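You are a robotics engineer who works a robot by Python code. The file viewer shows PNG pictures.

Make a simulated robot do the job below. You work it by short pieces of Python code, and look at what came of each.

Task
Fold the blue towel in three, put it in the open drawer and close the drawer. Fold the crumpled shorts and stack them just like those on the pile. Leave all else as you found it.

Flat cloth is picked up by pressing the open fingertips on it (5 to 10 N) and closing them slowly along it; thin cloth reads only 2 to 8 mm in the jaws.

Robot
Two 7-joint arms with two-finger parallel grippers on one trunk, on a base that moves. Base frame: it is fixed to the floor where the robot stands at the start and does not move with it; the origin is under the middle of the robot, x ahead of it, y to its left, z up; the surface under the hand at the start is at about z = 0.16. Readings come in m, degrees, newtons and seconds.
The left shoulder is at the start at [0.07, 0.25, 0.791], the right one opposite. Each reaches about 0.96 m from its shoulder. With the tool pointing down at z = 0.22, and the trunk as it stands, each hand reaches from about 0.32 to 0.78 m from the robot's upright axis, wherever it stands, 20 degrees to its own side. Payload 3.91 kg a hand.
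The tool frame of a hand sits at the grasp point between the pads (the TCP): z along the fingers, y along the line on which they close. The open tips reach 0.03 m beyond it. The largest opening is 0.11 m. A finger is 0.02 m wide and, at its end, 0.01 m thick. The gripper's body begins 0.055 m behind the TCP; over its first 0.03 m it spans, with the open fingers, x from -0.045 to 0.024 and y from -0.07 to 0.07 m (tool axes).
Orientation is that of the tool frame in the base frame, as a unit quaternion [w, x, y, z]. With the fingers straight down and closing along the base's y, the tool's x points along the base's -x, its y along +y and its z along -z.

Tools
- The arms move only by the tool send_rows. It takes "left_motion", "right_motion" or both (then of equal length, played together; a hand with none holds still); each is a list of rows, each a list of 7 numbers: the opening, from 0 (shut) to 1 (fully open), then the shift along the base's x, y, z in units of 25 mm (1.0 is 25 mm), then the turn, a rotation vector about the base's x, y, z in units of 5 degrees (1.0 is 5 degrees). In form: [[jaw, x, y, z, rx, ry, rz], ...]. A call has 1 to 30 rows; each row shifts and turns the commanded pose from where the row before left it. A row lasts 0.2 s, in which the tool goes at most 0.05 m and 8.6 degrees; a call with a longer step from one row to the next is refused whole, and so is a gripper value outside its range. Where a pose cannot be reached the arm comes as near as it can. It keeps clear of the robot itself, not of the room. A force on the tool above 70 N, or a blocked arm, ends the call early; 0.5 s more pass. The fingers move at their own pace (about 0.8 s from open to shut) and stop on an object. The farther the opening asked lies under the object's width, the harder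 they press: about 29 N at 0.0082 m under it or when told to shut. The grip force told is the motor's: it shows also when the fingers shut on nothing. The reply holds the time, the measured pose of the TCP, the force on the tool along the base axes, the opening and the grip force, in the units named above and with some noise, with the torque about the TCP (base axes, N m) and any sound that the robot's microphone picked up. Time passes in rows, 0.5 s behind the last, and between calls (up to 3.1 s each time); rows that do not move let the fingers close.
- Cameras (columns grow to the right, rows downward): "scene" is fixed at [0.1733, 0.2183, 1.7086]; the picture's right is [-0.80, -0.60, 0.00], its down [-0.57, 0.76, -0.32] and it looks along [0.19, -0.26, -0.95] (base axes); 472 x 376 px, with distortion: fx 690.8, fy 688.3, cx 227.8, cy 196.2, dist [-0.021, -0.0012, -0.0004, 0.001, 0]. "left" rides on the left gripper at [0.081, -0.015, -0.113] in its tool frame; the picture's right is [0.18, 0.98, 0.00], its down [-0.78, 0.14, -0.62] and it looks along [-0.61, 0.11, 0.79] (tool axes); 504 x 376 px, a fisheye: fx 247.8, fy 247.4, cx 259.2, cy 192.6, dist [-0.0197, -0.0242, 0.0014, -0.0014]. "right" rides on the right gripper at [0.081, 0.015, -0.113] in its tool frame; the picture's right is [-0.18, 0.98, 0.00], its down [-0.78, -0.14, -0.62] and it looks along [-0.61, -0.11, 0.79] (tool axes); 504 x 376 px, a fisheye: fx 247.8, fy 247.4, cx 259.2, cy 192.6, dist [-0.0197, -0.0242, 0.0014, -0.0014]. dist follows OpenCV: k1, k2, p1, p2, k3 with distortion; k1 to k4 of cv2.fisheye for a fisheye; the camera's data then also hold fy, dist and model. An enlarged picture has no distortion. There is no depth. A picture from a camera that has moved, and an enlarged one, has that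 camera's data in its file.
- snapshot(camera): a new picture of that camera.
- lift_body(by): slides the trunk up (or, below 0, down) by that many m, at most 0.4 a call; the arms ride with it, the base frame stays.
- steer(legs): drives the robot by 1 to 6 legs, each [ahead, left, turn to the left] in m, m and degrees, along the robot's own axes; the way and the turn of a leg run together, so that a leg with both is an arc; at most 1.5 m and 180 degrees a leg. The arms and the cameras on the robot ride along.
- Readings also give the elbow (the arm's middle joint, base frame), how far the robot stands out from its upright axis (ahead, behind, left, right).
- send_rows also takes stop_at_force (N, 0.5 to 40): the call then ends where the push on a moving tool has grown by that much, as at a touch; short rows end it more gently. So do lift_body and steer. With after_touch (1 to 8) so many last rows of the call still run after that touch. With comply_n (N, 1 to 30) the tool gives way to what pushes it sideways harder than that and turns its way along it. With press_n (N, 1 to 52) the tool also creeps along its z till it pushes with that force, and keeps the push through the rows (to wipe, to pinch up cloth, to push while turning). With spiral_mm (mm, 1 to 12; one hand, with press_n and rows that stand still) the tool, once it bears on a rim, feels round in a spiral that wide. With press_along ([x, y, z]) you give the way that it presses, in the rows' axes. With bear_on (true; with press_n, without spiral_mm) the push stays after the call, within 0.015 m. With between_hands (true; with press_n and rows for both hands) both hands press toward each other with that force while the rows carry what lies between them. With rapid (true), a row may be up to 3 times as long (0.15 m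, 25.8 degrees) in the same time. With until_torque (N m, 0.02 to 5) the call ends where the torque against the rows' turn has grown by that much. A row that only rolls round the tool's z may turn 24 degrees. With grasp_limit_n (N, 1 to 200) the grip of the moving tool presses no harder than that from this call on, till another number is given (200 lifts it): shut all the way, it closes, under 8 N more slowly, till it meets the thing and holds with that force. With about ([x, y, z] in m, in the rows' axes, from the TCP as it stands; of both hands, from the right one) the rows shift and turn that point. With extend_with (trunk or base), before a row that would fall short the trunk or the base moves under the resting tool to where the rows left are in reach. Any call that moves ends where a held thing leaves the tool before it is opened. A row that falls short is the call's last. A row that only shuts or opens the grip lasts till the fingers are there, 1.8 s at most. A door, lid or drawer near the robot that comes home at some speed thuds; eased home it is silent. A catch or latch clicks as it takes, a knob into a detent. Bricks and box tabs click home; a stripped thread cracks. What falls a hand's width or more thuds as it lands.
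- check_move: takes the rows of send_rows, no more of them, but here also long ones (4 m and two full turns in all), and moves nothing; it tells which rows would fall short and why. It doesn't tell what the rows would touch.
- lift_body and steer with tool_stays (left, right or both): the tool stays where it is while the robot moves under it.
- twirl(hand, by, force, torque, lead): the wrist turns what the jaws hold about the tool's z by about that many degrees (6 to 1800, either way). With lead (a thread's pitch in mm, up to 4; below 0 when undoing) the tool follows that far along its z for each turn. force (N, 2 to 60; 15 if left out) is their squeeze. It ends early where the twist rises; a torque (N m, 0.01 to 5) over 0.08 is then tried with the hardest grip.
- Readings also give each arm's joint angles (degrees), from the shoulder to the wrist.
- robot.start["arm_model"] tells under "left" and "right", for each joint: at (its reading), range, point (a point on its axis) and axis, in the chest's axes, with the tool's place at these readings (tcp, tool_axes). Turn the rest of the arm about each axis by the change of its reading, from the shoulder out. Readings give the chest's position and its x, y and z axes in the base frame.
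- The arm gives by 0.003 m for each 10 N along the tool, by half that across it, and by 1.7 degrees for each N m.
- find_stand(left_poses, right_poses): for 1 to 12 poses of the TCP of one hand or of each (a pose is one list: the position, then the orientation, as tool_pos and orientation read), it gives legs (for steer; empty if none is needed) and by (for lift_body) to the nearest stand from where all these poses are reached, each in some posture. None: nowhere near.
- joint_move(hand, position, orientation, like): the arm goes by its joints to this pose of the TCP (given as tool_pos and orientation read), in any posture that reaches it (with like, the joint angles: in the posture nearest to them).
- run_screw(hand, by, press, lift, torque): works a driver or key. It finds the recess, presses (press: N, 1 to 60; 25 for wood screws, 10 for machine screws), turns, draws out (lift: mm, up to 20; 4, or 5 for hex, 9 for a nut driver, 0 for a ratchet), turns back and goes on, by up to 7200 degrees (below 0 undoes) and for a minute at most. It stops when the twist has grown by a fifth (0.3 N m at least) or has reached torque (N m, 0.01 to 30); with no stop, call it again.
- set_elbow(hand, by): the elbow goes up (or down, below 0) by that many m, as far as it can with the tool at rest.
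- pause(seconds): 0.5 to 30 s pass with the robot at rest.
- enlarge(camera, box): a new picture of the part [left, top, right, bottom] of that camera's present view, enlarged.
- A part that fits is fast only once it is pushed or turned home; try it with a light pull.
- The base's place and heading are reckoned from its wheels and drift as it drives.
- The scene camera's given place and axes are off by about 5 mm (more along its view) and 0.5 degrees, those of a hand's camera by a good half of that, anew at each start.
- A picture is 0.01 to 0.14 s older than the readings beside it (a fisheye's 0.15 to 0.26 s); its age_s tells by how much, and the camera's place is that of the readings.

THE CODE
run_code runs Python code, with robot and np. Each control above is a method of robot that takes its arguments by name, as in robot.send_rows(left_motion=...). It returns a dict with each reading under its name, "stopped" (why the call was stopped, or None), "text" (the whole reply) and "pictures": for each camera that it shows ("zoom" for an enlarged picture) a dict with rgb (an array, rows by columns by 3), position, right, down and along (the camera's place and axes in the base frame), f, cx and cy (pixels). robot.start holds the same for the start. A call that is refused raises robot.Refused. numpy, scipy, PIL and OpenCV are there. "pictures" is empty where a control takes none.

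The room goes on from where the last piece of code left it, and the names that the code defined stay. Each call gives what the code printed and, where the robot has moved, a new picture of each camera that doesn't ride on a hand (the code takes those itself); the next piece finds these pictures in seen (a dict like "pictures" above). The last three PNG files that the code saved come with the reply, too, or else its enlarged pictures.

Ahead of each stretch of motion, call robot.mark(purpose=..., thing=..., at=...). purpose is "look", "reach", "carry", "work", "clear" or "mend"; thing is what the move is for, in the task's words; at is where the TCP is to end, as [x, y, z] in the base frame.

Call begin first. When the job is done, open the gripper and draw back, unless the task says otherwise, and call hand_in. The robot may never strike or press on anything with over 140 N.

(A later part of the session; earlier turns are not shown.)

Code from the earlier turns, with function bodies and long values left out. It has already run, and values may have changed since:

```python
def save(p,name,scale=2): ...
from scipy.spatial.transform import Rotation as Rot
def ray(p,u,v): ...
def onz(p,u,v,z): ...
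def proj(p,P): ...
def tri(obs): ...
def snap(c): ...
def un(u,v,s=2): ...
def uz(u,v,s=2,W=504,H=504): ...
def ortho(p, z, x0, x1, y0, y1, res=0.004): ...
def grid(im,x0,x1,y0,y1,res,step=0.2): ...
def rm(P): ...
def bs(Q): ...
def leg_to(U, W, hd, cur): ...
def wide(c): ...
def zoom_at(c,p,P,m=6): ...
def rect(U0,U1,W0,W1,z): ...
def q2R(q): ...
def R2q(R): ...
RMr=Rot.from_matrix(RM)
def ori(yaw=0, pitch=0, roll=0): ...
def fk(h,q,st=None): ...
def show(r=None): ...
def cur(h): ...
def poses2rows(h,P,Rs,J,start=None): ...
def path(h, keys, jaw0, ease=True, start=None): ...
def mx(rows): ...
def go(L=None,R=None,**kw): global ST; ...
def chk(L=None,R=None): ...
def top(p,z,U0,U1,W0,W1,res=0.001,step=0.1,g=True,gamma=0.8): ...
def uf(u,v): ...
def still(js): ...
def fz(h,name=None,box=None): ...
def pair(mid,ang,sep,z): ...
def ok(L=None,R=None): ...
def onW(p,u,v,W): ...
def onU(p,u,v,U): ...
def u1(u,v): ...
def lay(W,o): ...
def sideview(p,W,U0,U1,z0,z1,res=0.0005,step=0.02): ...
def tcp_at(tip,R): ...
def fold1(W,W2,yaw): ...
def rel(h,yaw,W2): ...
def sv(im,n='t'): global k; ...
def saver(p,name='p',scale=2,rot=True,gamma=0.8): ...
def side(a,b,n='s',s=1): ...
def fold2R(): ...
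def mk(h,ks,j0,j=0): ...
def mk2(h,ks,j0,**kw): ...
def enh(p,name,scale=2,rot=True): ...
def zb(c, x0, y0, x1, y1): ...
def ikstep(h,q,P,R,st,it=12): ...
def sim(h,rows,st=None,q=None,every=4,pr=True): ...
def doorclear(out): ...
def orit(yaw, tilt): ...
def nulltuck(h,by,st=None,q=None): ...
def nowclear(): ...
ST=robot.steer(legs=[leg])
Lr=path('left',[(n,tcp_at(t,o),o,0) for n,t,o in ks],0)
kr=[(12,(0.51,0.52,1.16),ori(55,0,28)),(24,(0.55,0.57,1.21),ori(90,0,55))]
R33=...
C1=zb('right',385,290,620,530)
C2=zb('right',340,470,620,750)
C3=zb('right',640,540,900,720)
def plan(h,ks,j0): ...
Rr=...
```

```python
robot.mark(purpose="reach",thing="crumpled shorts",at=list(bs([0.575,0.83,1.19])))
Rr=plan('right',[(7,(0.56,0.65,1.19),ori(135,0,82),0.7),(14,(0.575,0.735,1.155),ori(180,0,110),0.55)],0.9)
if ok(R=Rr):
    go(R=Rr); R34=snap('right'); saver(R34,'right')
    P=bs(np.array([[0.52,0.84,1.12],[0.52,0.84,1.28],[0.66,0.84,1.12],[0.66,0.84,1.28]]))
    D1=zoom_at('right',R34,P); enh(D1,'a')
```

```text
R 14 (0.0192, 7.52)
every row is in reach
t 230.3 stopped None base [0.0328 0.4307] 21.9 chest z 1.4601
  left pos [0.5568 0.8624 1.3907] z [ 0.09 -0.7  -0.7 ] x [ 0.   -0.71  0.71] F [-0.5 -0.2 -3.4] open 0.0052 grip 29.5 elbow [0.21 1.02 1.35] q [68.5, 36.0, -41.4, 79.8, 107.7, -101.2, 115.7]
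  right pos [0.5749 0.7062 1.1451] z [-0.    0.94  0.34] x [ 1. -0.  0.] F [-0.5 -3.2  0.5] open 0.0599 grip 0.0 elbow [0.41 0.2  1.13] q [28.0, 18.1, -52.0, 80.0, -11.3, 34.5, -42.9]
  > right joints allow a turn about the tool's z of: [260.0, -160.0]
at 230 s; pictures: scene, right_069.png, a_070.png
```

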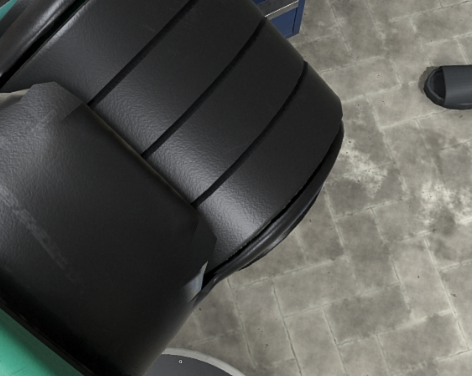

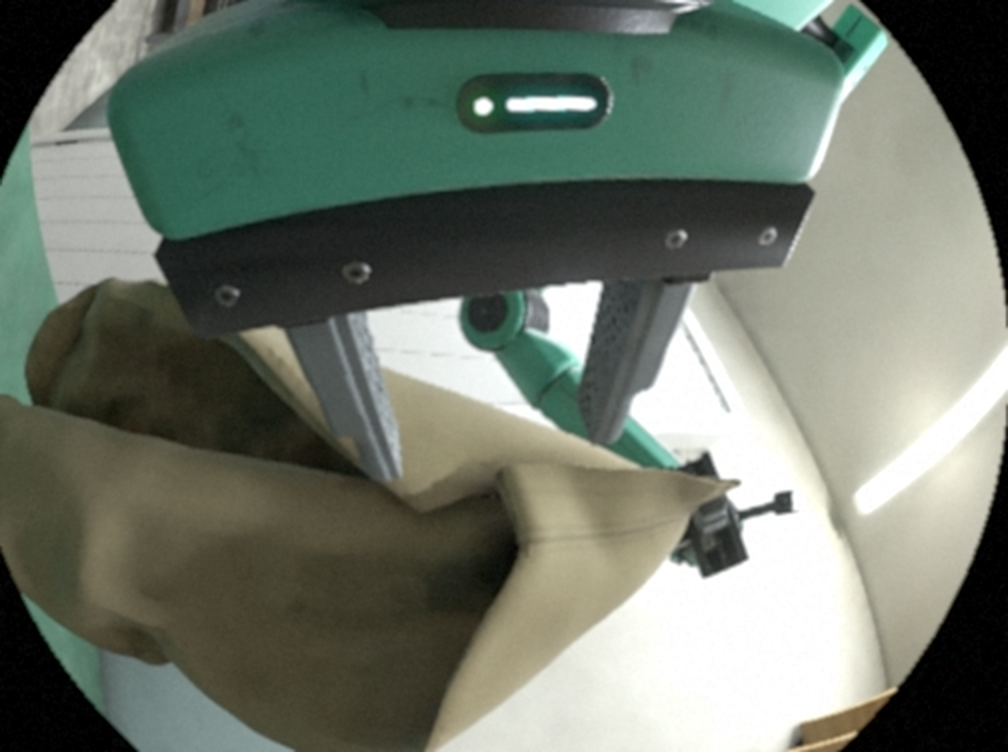

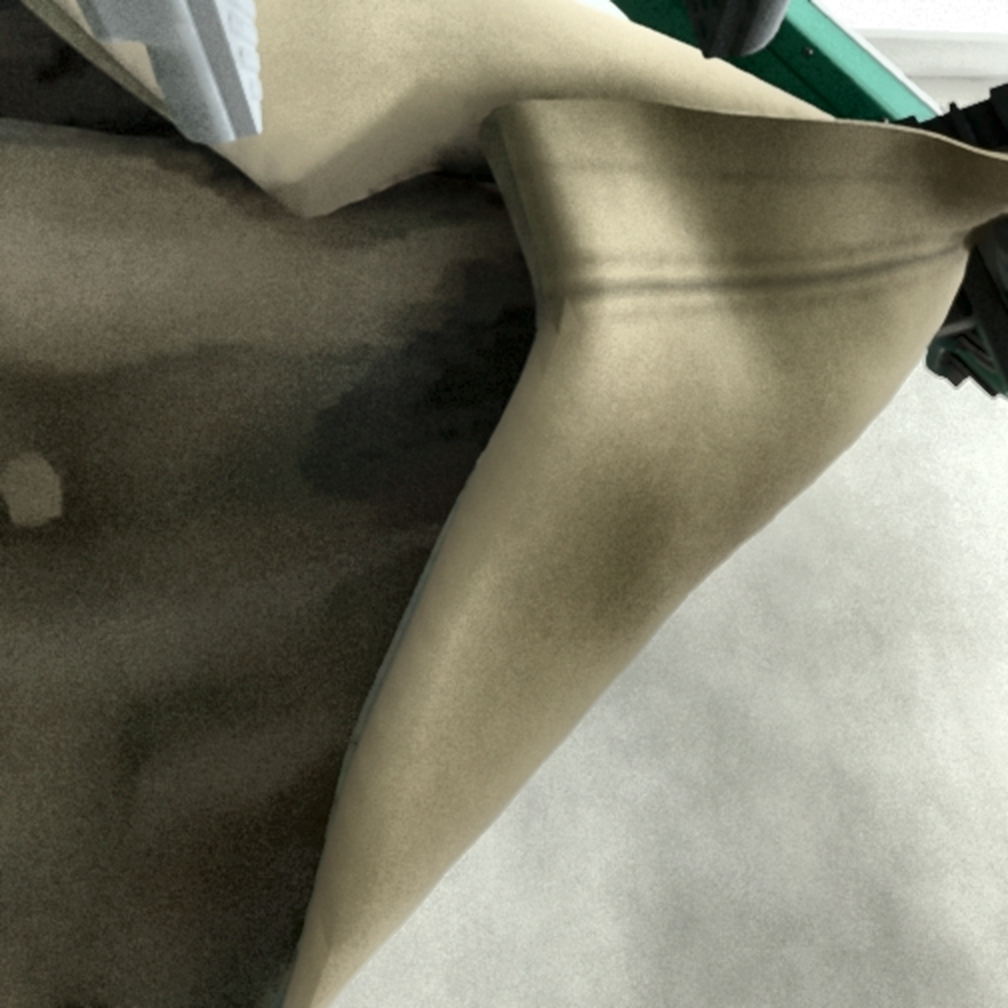

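```python
for n,obs in [('corner',[(C1,322,590),(D1,497,112)]),('band seam end',[(C1,510,545),(D1,555,295)]),('other hip',[(C1,420,790),(D1,305,215)]),('hip',[(C1,960,735),(R34,None,None)])]:
    ob=[(p,*uz(u,v)) if u is not None else (p,*uf(428,750)) for p,u,v in obs]
    x,e=tri(ob); print(n,rm(x),e)
```

```text
corner [0.5486 0.8044 1.193 ] [0.0009, 0.0009]
band seam end [0.588  0.8032 1.1962] [0.0014, 0.0014]
other hip [0.5644 0.8145 1.1501] [0.0032, 0.0032]
hip [0.6793 0.8167 1.1395] [0.0009, 0.0009]
at 230 s; pictures: none, as the robot has not moved
```

```python
oG=ori(180,0,130)
Rr=plan('right',[(4,(0.578,0.783,1.183),ori(180,0,124),0.42),(7,(0.578,0.813,1.201),oG,0.42),(10,(0.578,0.814,1.224),oG,0.42)],0.55)
if ok(R=Rr):
    go(R=Rr); a=fz('right',box=[170,70,350,230]); enh(a,'a')
```

```text
R 10 (0.0185, 3.49)
every row is in reach
t 233.6 stopped None base [0.0328 0.4307] 21.9 chest z 1.46
  left pos [0.5568 0.8624 1.391 ] z [ 0.09 -0.7  -0.7 ] x [ 0.   -0.71  0.71] F [-0.4 -0.3 -3.4] open 0.0052 grip 28.8 elbow [0.21 1.01 1.35] q [68.6, 35.9, -41.4, 79.8, 107.7, -101.2, 115.7]
  right pos [0.5776 0.7906 1.2047] z [-0.    0.77  0.64] x [1. 0. 0.] F [-0.4 -4.2  0.2] open 0.0462 grip 0.1 elbow [0.39 0.32 1.13] q [31.5, -0.4, -44.4, 62.4, -7.8, 51.3, -51.0]
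  > right joints allow a turn about the tool's z of: [250.0, -110.0]
at 234 s; pictures: scene, a_071.png
```

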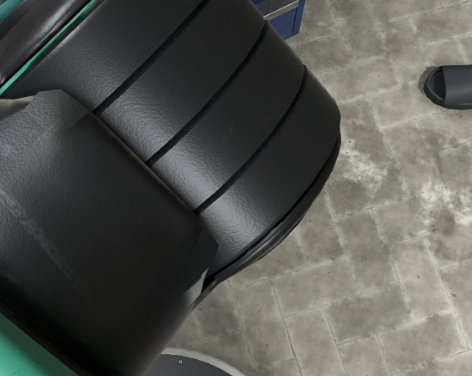

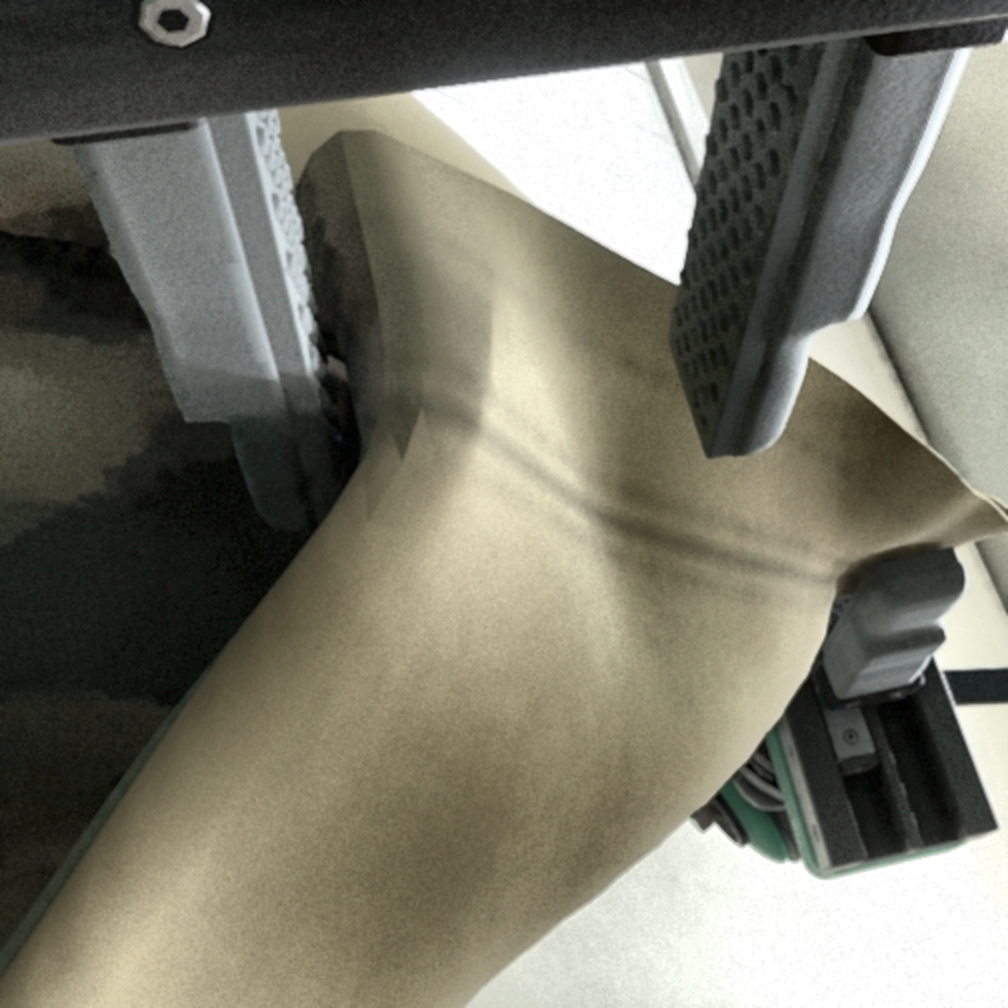

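```python
go(R=plan('right',[(4,(0.578,0.819,1.226),oG,0),(5,(0.578,0.819,1.226),oG,0)],0.42))
a=fz('right',box=[190,90,330,210])
if ST['right_opening']>0.0008:
    robot.mark(purpose="work",thing="crumpled shorts",at=list(bs([0.56,0.68,1.42])))
    Rr=plan('right',[(6,(0.575,0.765,1.255),ori(155,0,105),0),(13,(0.565,0.715,1.33),ori(120,0,78),0),(20,(0.56,0.70,1.41),ori(90,0,55),0)],0)
    oL=ori(90,-5,-45)
    Lr=plan('left',[(6,(0.56,0.842,1.365),oL,0),(20,(0.56,0.815,1.335),ori(90,-5,-52),0)],0)
    if ok(Lr,Rr):
        go(Lr,Rr); R35=snap('right'); L35=snap('left'); saver(R35,'right'); saver(L35,'left')
side(a,fz('right',box=[190,90,330,210]))
```

```text
t 236.8 stopped None base [0.0328 0.4307] 21.9 chest z 1.46
  left pos [0.5569 0.8624 1.3909] z [ 0.09 -0.7  -0.7 ] x [ 0.   -0.71  0.71] F [-0.4  0.  -3.4] open 0.0052 grip 28.8 elbow [0.21 1.01 1.35] q [68.6, 35.9, -41.4, 79.8, 107.7, -101.2, 115.8]
  right pos [0.5781 0.7963 1.2061] z [-0.    0.77  0.64] x [1. 0. 0.] F [-0.5 -4.5  0. ] open 0.0041 grip 5.4 elbow [0.39 0.33 1.13] q [32.0, -1.1, -44.4, 61.3, -7.9, 51.6, -51.2]
  > right joints allow a turn about the tool's z of: [250.0, -100.0]
L 20 (0.0042, 0.5)
R 20 (0.0174, 6.28)
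every row is in reach
t 241.9 stopped None base [0.0328 0.4306] 21.9 chest z 1.4599
  left pos [0.5579 0.836  1.3553] z [ 0.08 -0.79 -0.61] x [-0.01 -0.61  0.79] F [-1.1 -5.2  1.5] open 0.0052 grip 29.2 elbow [0.2  1.01 1.32] q [62.2, 34.9, -39.6, 81.4, 110.5, -96.5, 114.4]
  right pos [0.5607 0.6765 1.426 ] z [ 0.    0.82 -0.57] x [ 0.   -0.57 -0.82] F [ 0.5  4.6 -3.7] open 0.0041 grip 5.1 elbow [0.54 0.16 1.64] q [121.8, 31.3, -117.0, 110.2, 109.3, -18.2, 3.8]
  > left joints allow a turn about the tool's z of: [280.0, -60.0]
  > right joints allow a turn about the tool's z of: [210.0, -180.0]
at 244 s; pictures: scene, right_072.png, left_073.png, s_074.png
```

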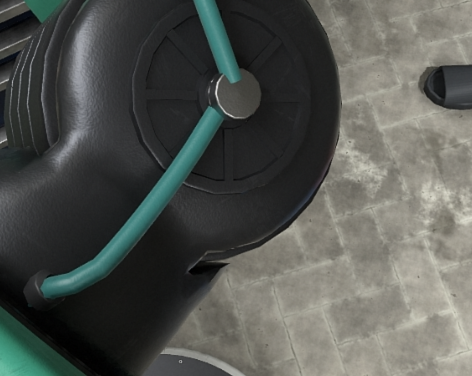

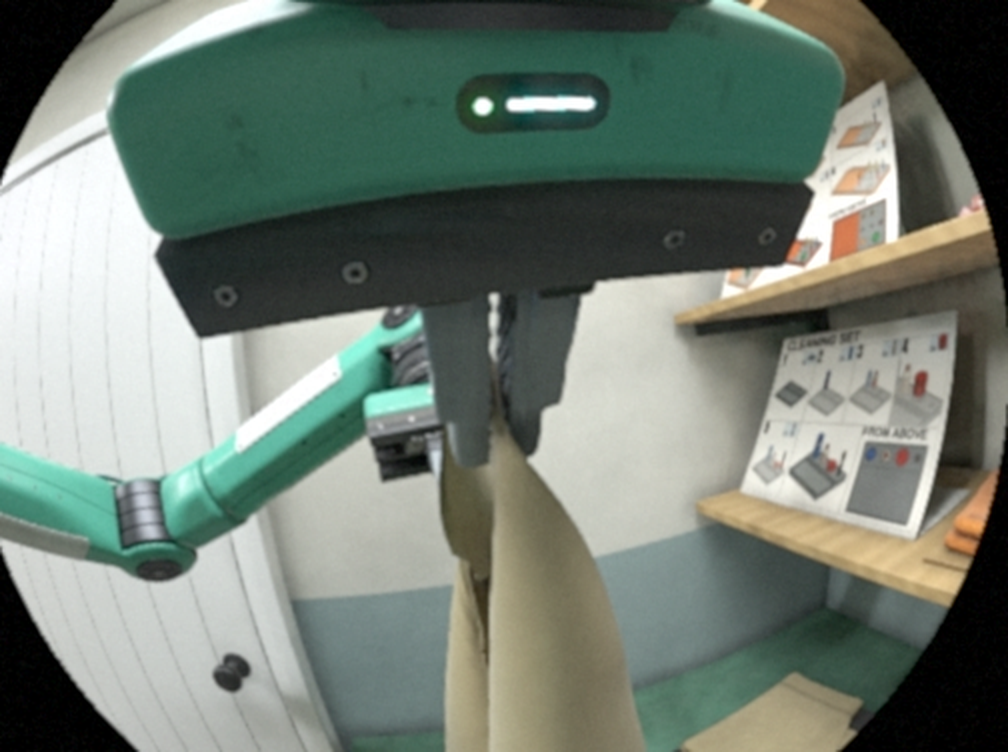

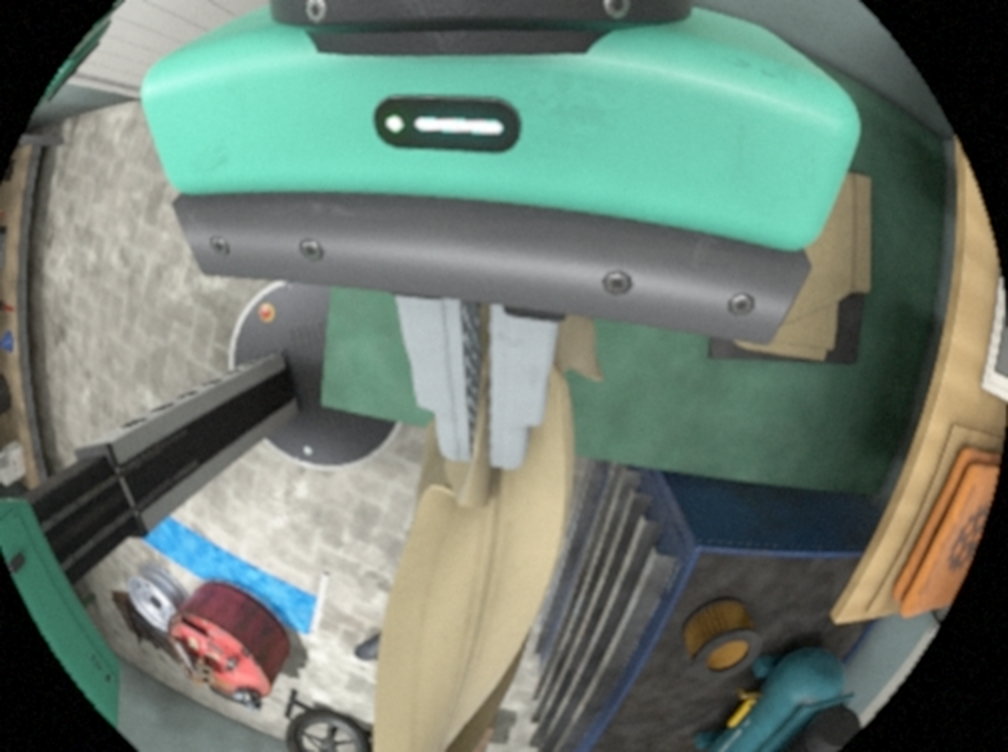

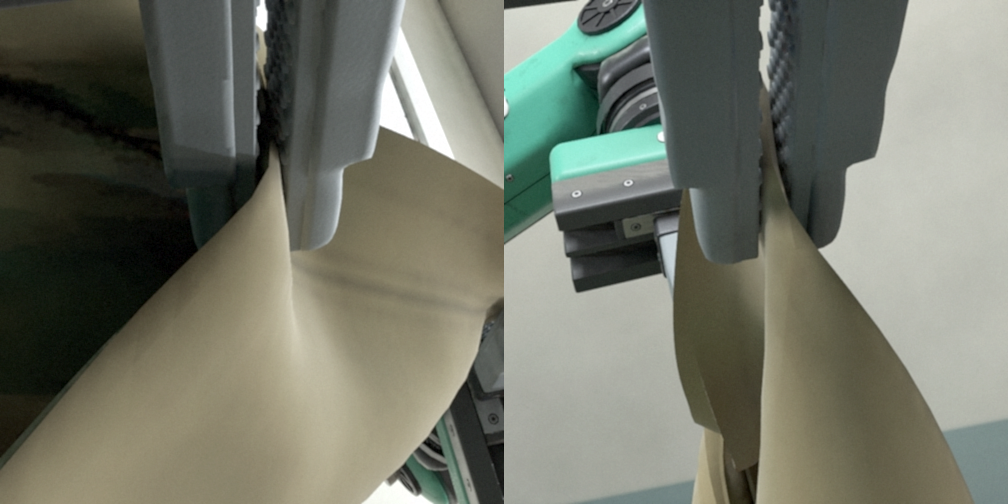

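```python
robot.mark(purpose="reach",thing="crumpled shorts",at=list(bs([0.53,0.93,1.24])))
Lr=plan('left',[(2,(0.56,0.808,1.335),ori(90,-5,-52),0),(5,(0.56,0.808,1.335),ori(90,-5,-52),0.35),(9,(0.555,0.87,1.35),ori(90,-6,-60),0.4),(18,(0.53,0.94,1.24),ori(90,-8,-72),0.55)],0)
oA=ori(90,0,55)
Rr=plan('right',[(2,(0.56,0.705,1.41),oA,0),(7,(0.56,0.705,1.41),oA,0),(18,(0.56,0.73,1.44),oA,0)],0)
dc=doorclear(sim('left',Lr)); print(dc)
if min(dc)>0.03 and ok(Lr,Rr):
    go(Lr,Rr); print(nowclear()); L36=snap('left'); R36=snap('right'); saver(L36,'left'); saver(R36,'right')
```

```text
left 4 elbow [0.2  1.01 1.32] wrist [0.54 0.98 1.47] [ 62.  35. -40.  82. 110. -96. 115.] 0.0
  left 8 elbow [0.19 1.02 1.32] wrist [0.53 1.04 1.47] [ 62.  37. -36.  76. 115. -99. 111.] 0.0
  left 12 elbow [0.18 1.02 1.3 ] wrist [0.52 1.1  1.42] [  58.   38.  -34.   69.  119. -101.  104.] 0.0
  left 16 elbow [0.16 1.02 1.28] wrist [0.5  1.14 1.33] [  52.   39.  -32.   62.  121. -102.   94.] 0.0
  left 18 elbow [0.15 1.01 1.27] wrist [0.5  1.15 1.31] [  51.   38.  -32.   60.  122. -103.   92.] 0.0001
(np.float64(0.08), np.float64(0.177))
L 18 (0.0218, 2.02)
R 18 (0.0053, 0.15)
every row is in reach
t 250.4 stopped None base [0.0328 0.4307] 21.9 chest z 1.46
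  left pos [0.5257 0.9695 1.2479] z [ 0.14 -0.94 -0.31] x [ 0.01 -0.31  0.95] F [-0.4 -0.1 -1.2] open 0.0588 grip 0.1 elbow [0.15 1.01 1.27] q [50.9, 38.7, -32.4, 60.1, 122.0, -102.2, 91.9]
  right pos [0.5598 0.7045 1.4585] z [-0.    0.82 -0.58] x [-0.   -0.58 -0.82] F [ 0.1 -0.8 -1.4] open 0.0041 grip 4.4 elbow [0.54 0.18 1.64] q [120.9, 28.5, -111.7, 105.6, 112.4, -23.0, 3.0]
  > left joints allow a turn about the tool's z of: [260.0, -90.0]
  > right joints allow a turn about the tool's z of: [210.0, -180.0]
(np.float64(0.079), np.float64(0.178))
at 252 s; pictures: scene, left_075.png, right_076.png
```

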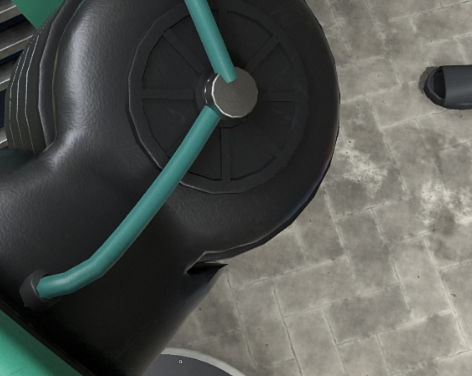

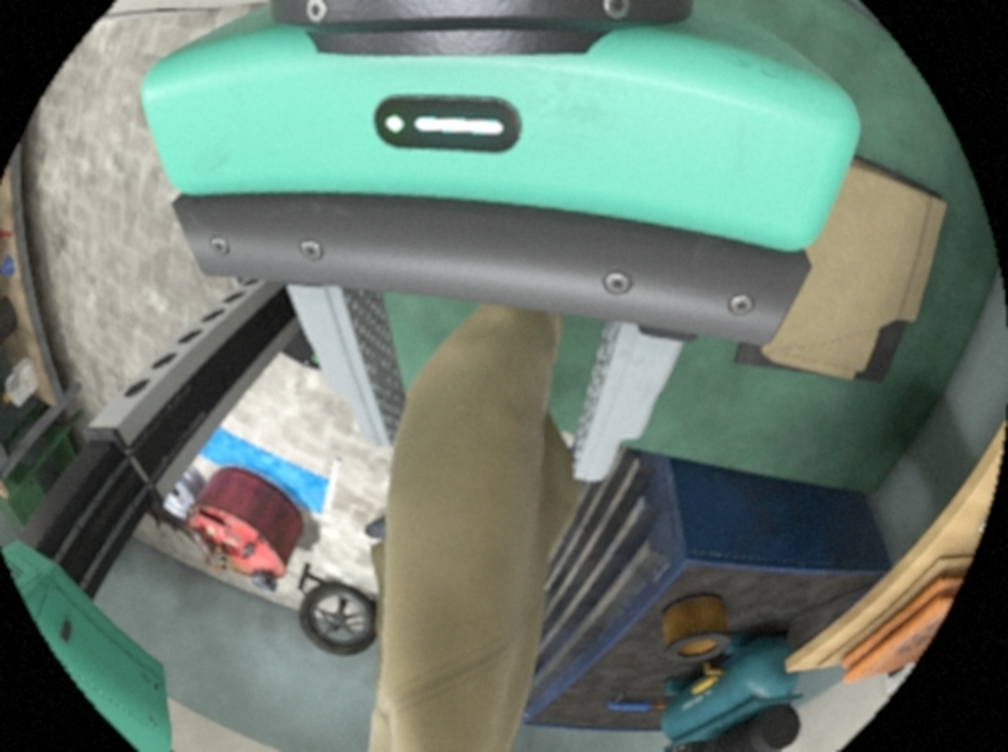

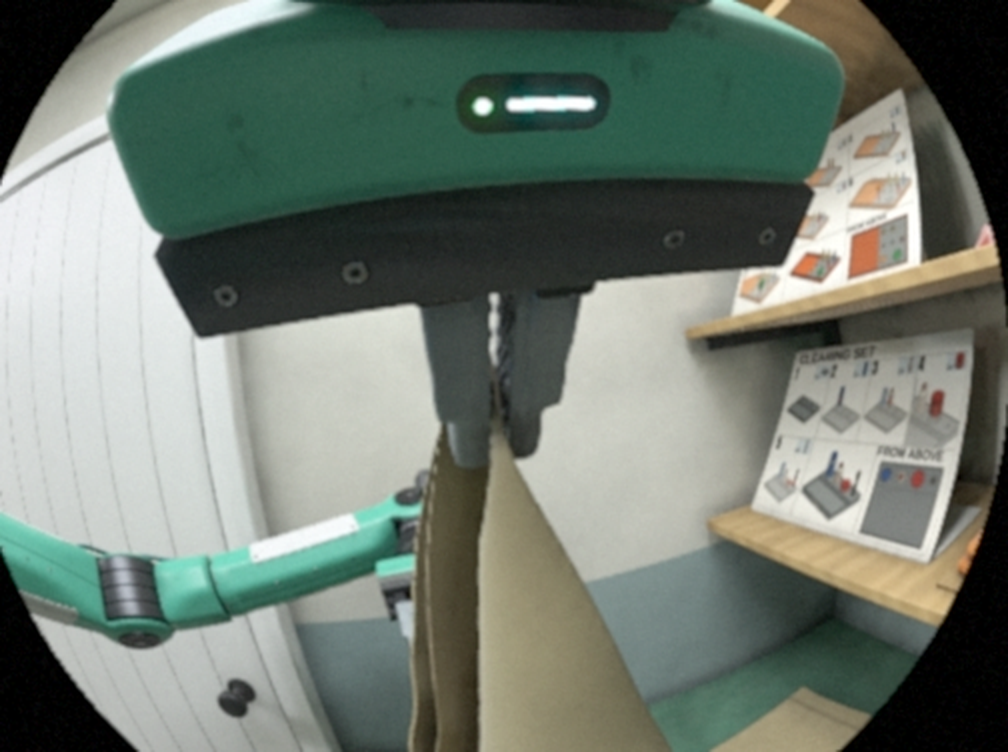

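```python
for W in (0.70,0.74,0.78): print(W,onW(L36,*uf(373,545),W).round(3),onW(L36,*uf(372,715),W).round(3),onW(L36,*uf(510,308),W).round(3))
E1=zb('left',330,470,560,750); enh(E1,'a')
def orv(z,x):
    z=np.array(z,float); z/=np.linalg.norm(z); x=np.array(x,float); x-=z*(x@z); x/=np.linalg.norm(x)
    return RMr*Rot.from_matrix(np.stack([x,np.cross(z,x),z],1))
def dirv(az,el): 
    a,e=np.radians(az),np.radians(el); return np.array([np.cos(a)*np.cos(e),np.sin(a)*np.cos(e),np.sin(e)])
def rz(a): return RMr*Rot.from_euler('z',a,degrees=True)*RMr.inv()
oV=orv(dirv(-35,10),dirv(55,0))
Lr=plan('left',[(20,(0.47,0.85,1.07),oV,0.55)],0.55)
oA2=rz(-30)*oA
Rr=plan('right',[(20,(0.63,0.74,1.44),oA2,0)],0)
print(doorclear(sim('left',Lr))); sim('right',Rr,every=10); chk(Lr,Rr)
```

```text
0.7 [0.467 0.7   1.14 ] [0.504 0.7   1.284] [0.537 0.7   0.679]
0.74 [0.474 0.74  1.165] [0.506 0.74  1.292] [0.535 0.74  0.757]
0.78 [0.48  0.78  1.189] [0.509 0.78  1.301] [0.534 0.78  0.834]
  left 4 elbow [0.13 1.01 1.24] wrist [0.47 1.14 1.25] [ 44.  39. -30.  62. 131. -96. 107.] 0.0
  left 8 elbow [0.08 0.99 1.2 ] wrist [0.43 1.11 1.18] [ 32.  40. -27.  69. 139. -86. 120.] 0.0
  left 12 elbow [0.02 0.97 1.17] wrist [0.37 1.06 1.1 ] [ 19.  40. -26.  75. 146. -73. 129.] 0.0
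  left 16 elbow [-0.02  0.95  1.15] wrist [0.32 1.01 1.05] [  9.  39. -24.  81. 152. -61. 137.] 0.0
  left 20 elbow [-0.06  0.93  1.14] wrist [0.29 0.97 1.03] [  2.  39. -24.  87. 157. -47. 148.] 0.0
(np.float64(0.075), np.float64(0.093))
  right 10 elbow [0.47 0.24 1.74] wrist [0.55 0.56 1.57] [ 139.   16. -135.  106.   95.   -6.   42.] 0.0
  right 20 elbow [0.49 0.25 1.73] wrist [0.54 0.58 1.57] [ 135.   15. -129.  104.   67.  -22.   77.] 0.0
L 20 (0.0168, 5.33)
R 20 (0.0045, 1.5)
every row is in reach
at 257 s; pictures: scene, a_077.png
```

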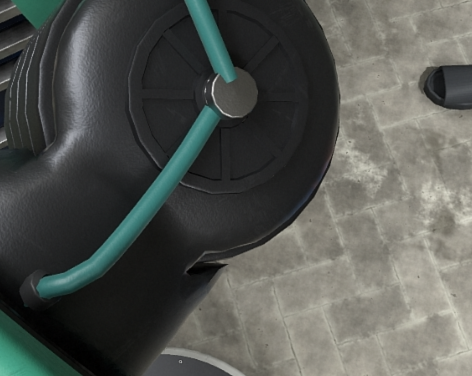

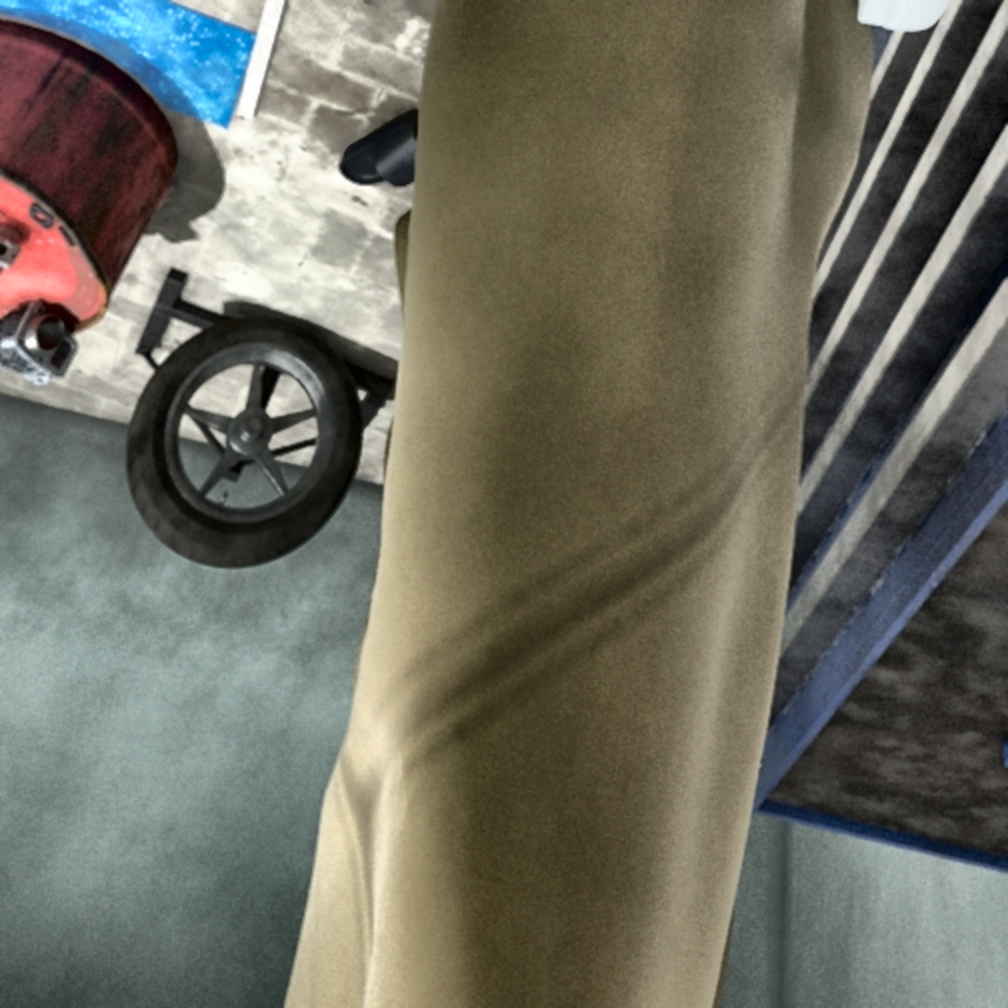

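```python
oV=orv(dirv(-40,5),dirv(-130,0))
Lr=plan('left',[(20,(0.47,0.89,1.10),oV,0.55)],0.55)
oA2=rz(-65)*oA
Rr=plan('right',[(20,(0.67,0.72,1.45),oA2,0)],0)
dc=doorclear(sim('left',Lr,every=10)); print(dc); sim('right',Rr,every=10)
if min(dc)>0.03 and ok(Lr,Rr):
    go(Lr,Rr); print(nowclear()); L37=snap('left'); L37w=wide('left'); saver(L37,'left'); enh(L37w,'w')
```

```text
left 10 elbow [0.02 0.99 1.19] wrist [0.38 1.09 1.22] [ 22.  43. -16.  85. 117. -72.  53.] 0.0
  left 20 elbow [-0.03  0.87  1.1 ] wrist [0.3  1.03 1.08] [  2.  26.   2.  87. 122. -65.  -3.] 0.0
(np.float64(0.069), np.float64(0.101))
  right 10 elbow [0.49 0.24 1.73] wrist [0.52 0.58 1.57] [ 135.   17. -127.  107.   66.  -28.   80.] 0.0
  right 20 elbow [0.47 0.31 1.74] wrist [0.5  0.64 1.58] [ 136.    6. -127.   99.   71.  -52.  100.] 0.0
L 20 (0.0135, 4.64)
R 20 (0.0066, 3.25)
every row is in reach
t 265.0 stopped None base [0.0328 0.4307] 21.9 chest z 1.4601
  left pos [0.4463 0.9088 1.0967] z [ 0.76 -0.64  0.08] x [-0.64 -0.77  0.  ] F [-0.5 -0.4  0.1] open 0.0588 grip 0.0 elbow [-0.03  0.86  1.1 ] q [2.1, 25.4, 2.2, 86.9, 120.6, -65.4, -2.1]
  right pos [0.6465 0.7105 1.4672] z [ 0.74  0.35 -0.57] x [-0.52 -0.25 -0.82] F [ 2.3 -2.9 -3.1] open 0.0041 grip 4.6 elbow [0.47 0.3  1.73] q [134.5, 7.1, -125.9, 98.7, 70.3, -53.4, 99.2]
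  > left joints allow a turn about the tool's z of: [170.0, -200.0]
  > right joints allow a turn about the tool's z of: [150.0, -270.0]
(np.float64(0.117), np.float64(0.105))
at 266 s; pictures: scene, left_078.png, w_079.png
```

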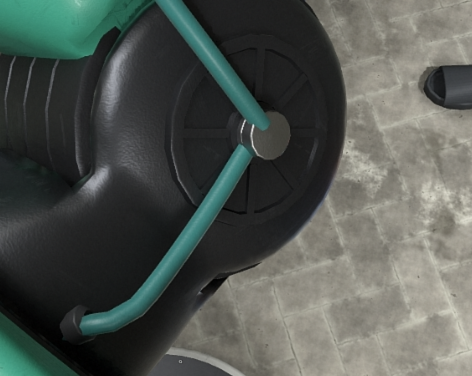

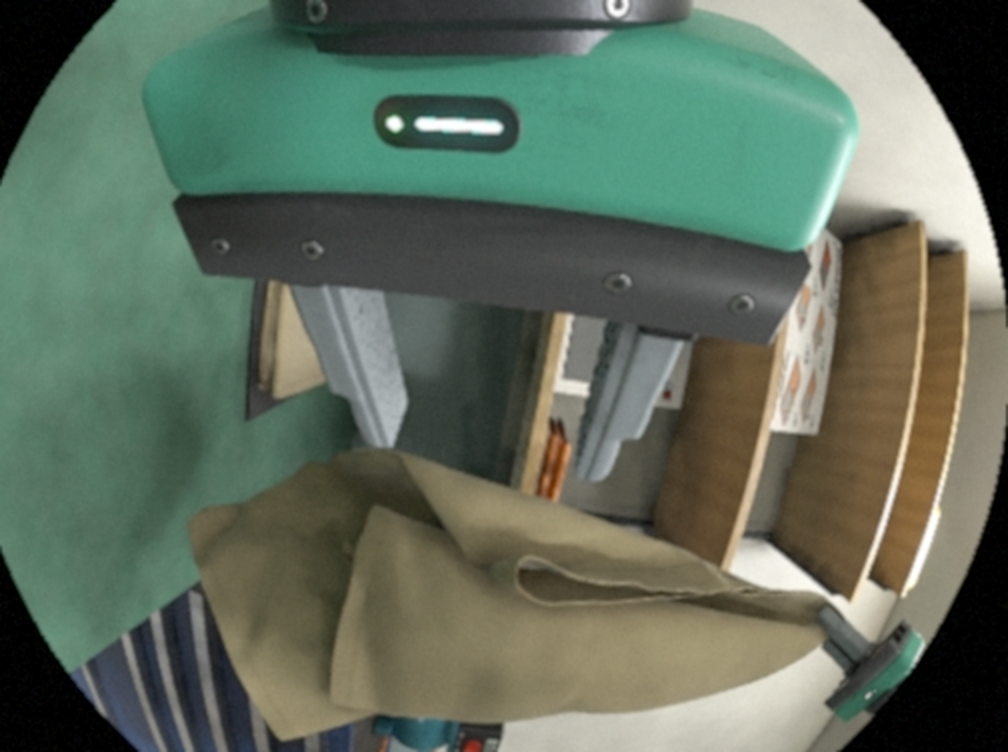

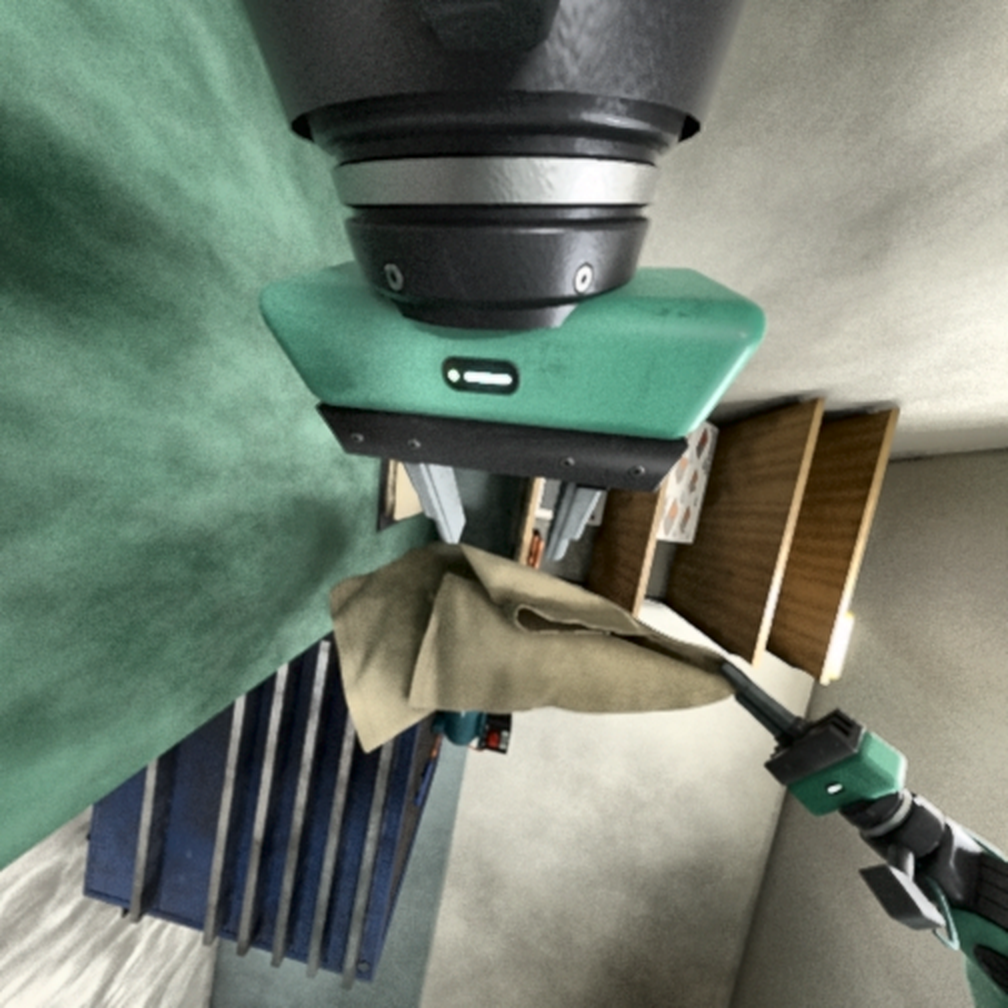

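```python
F1=zb('left',450,490,700,680); enh(F1,'a')
o_=rm(L37['position']); print(o_)
for uv in ((518,570),(600,592),(700,595),(822,612)):
    d=rm(ray(L37,*uf(*uv))[0]); print(uv,[(o_+d*t).round(3) for t in (0.28,0.32,0.36,0.42,0.52)])
```

```text
[0.3079 0.92   1.1027]
(518, 570) [array([0.56 , 0.8  , 1.128]), array([0.596, 0.783, 1.132]), array([0.632, 0.766, 1.136]), array([0.686, 0.741, 1.141]), array([0.776, 0.698, 1.151])]
(600, 592) [array([0.55 , 0.799, 1.175]), array([0.585, 0.782, 1.185]), array([0.619, 0.765, 1.195]), array([0.671, 0.739, 1.211]), array([0.758, 0.696, 1.236])]
(700, 595) [array([0.534, 0.811, 1.227]), array([0.566, 0.795, 1.244]), array([0.599, 0.78 , 1.262]), array([0.647, 0.756, 1.288]), array([0.728, 0.717, 1.333])]
(822, 612) [array([0.495, 0.82 , 1.286]), array([0.521, 0.806, 1.312]), array([0.548, 0.792, 1.338]), array([0.588, 0.771, 1.378]), array([0.655, 0.735, 1.443])]
at 268 s; pictures: a_080.png
```

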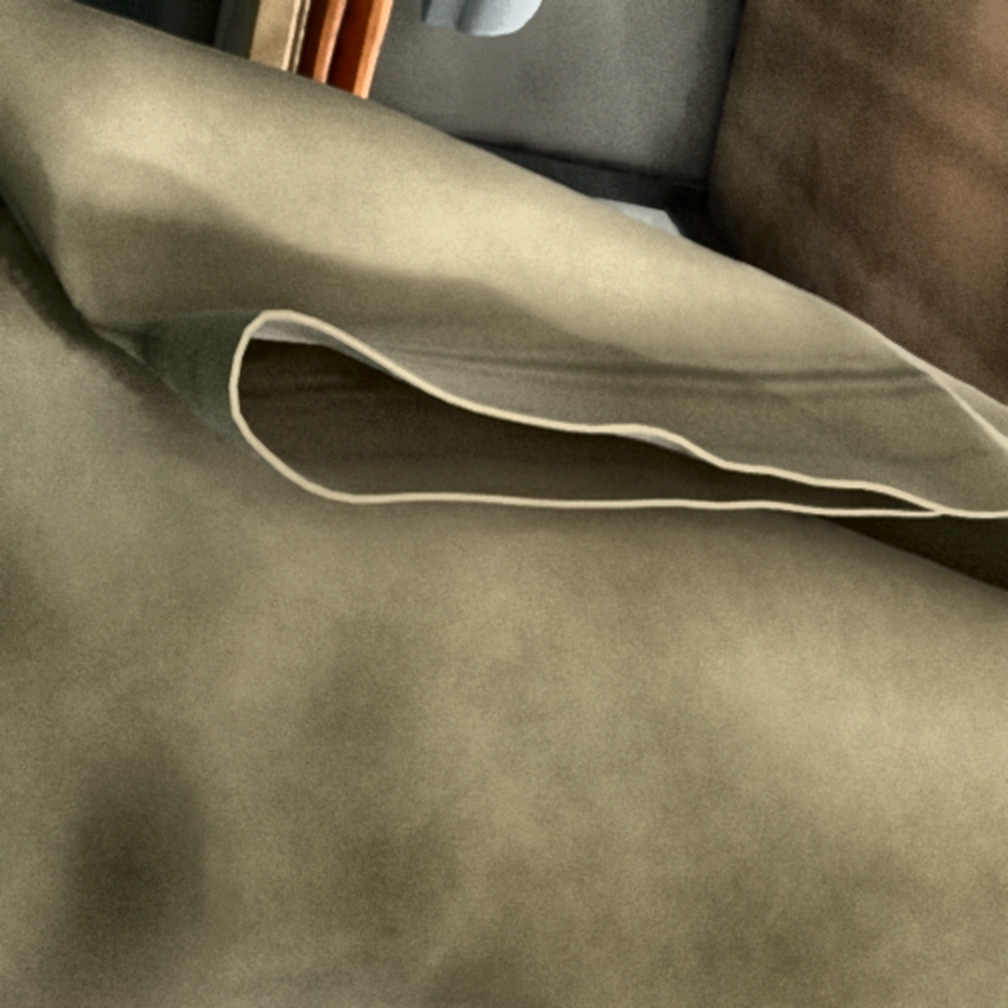

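```python
oB=orv(dirv(-22,10),[0,0,1])
Lr=plan('left',[(13,(0.495,0.822,1.115),oB,0.55)],0.55)
dc=doorclear(sim('left',Lr,every=13)); print(dc)
if min(dc)>0.03 and ok(L=Lr):
    go(L=Lr); L38=snap('left'); saver(L38,'left')
    P=bs(np.array([[0.58,0.73,1.08],[0.58,0.85,1.08],[0.58,0.73,1.22],[0.58,0.85,1.22]]))
    F2=zoom_at('left',L38,P); enh(F2,'a')
```

```text
left 13 elbow [-0.07  0.85  1.1 ] wrist [0.29 0.9  1.08] [ -5.  26. -11. 101. 135. -31.  72.] 0.0
(np.float64(0.12), np.float64(0.106))
L 13 (0.0092, 6.85)
every row is in reach
t 270.6 stopped None base [0.0328 0.4307] 21.9 chest z 1.46
  left pos [0.4679 0.833  1.1101] z [ 0.92 -0.36  0.17] x [-0.16  0.07  0.98] F [-0.6 -0.5  0.5] open 0.0588 grip 0.3 elbow [-0.08  0.85  1.1 ] q [-4.9, 26.7, -12.1, 100.7, 136.6, -29.8, 70.7]
  right pos [0.6461 0.7102 1.4673] z [ 0.74  0.35 -0.57] x [-0.52 -0.25 -0.82] F [ 2.  -2.8 -3.1] open 0.0041 grip 4.8 elbow [0.47 0.3  1.73] q [134.5, 7.1, -125.9, 98.6, 70.3, -53.3, 99.2]
  > left joints allow a turn about the tool's z of: [260.0, -120.0]
at 271 s; pictures: scene, left_081.png, a_082.png
```

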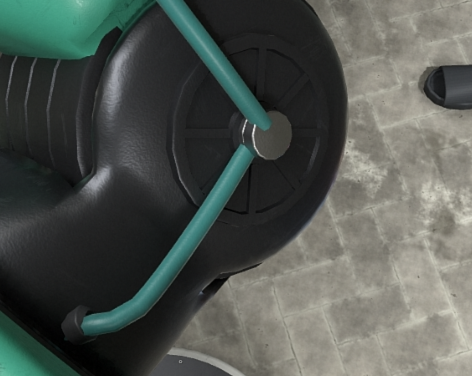

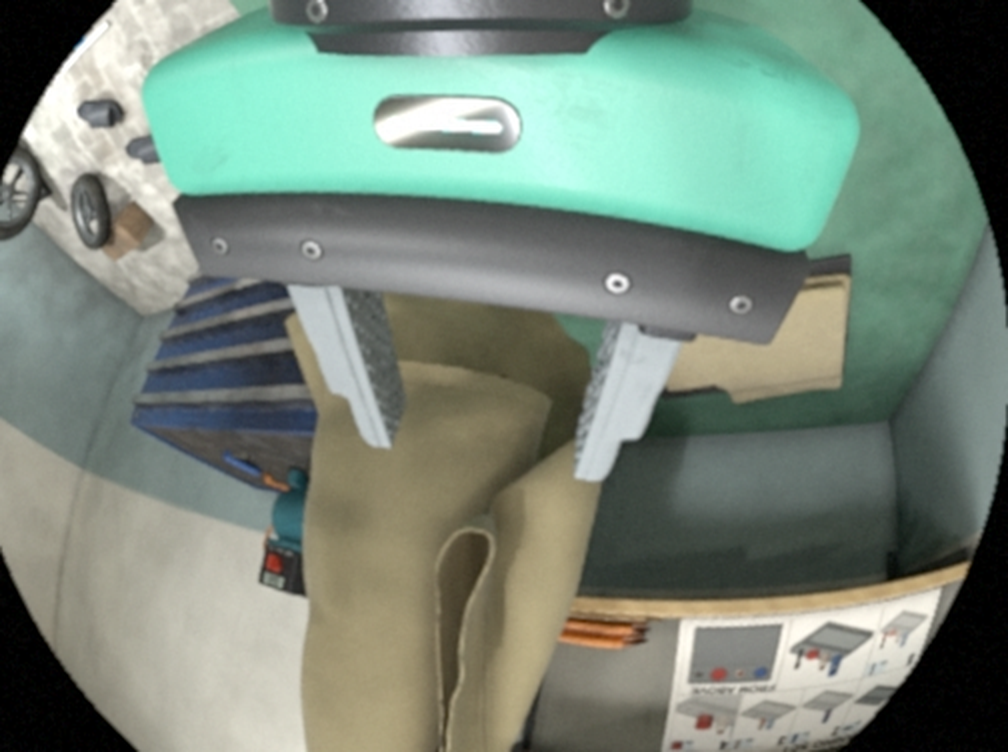

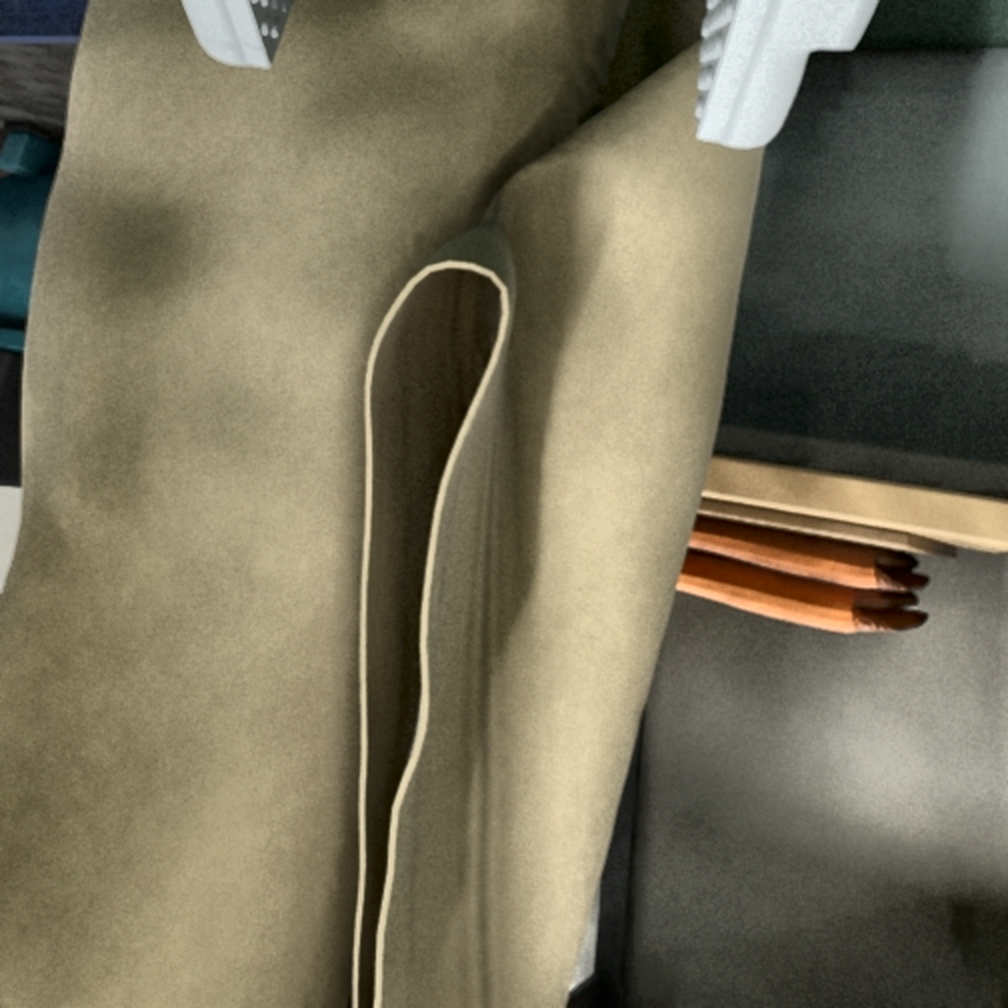

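```python
for n,obs in [('bottom',[(F1,232,390),(F2,455,262)]),('left side',[(F1,280,313),(F2,505,305)]),('right side',[(F1,345,498),(F2,370,370)]),('kink',[(F1,650,430),(F2,420,735)]),('band seam end',[(F1,140,345),(F2,490,215)])]:
    x,e=tri([(p,*uz(u,v)) for p,u,v in obs]); print(n,rm(x),e)
```

```text
bottom [0.5919 0.7758 1.1306] [0.0019, 0.0019]
left side [0.5986 0.7877 1.1373] [0.003, 0.003]
right side [0.592  0.7603 1.1551] [0.002, 0.002]
kink [0.6392 0.7642 1.2232] [0.001, 0.001]
band seam end [0.6217 0.7668 1.1133] [0.0011, 0.0011]
at 271 s; pictures: none, as the robot has not moved
```

```python
oB=orv(dirv(-18,10),[0,0,1])
Lr=plan('left',[(6,(0.572,0.783,1.138),oB,0.44),(10,(0.622,0.766,1.146),oB,0.44)],0.55)
if ok(L=Lr):
    go(L=Lr); a=fz('left',box=[180,70,350,230]); enh(a,'a')
```

```text
L 10 (0.0196, 0.59)
every row is in reach
t 273.5 stopped None base [0.0328 0.4307] 21.9 chest z 1.46
  left pos [0.5943 0.775  1.1401] z [ 0.93 -0.31  0.17] x [-0.16  0.05  0.99] F [-0.1 -0.5  0.8] open 0.0481 grip 0.1 elbow [0.04 0.84 1.09] q [11.9, 19.5, -25.0, 93.1, 128.9, -16.2, 75.4]
  right pos [0.6472 0.7098 1.4673] z [ 0.74  0.35 -0.57] x [-0.52 -0.25 -0.82] F [ 2.2 -2.8 -2.9] open 0.0041 grip 5.1 elbow [0.47 0.3  1.73] q [134.5, 7.1, -125.9, 98.7, 70.3, -53.4, 99.1]
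  > left joints allow a turn about the tool's z of: [260.0, -120.0]
at 274 s; pictures: scene, a_083.png
```

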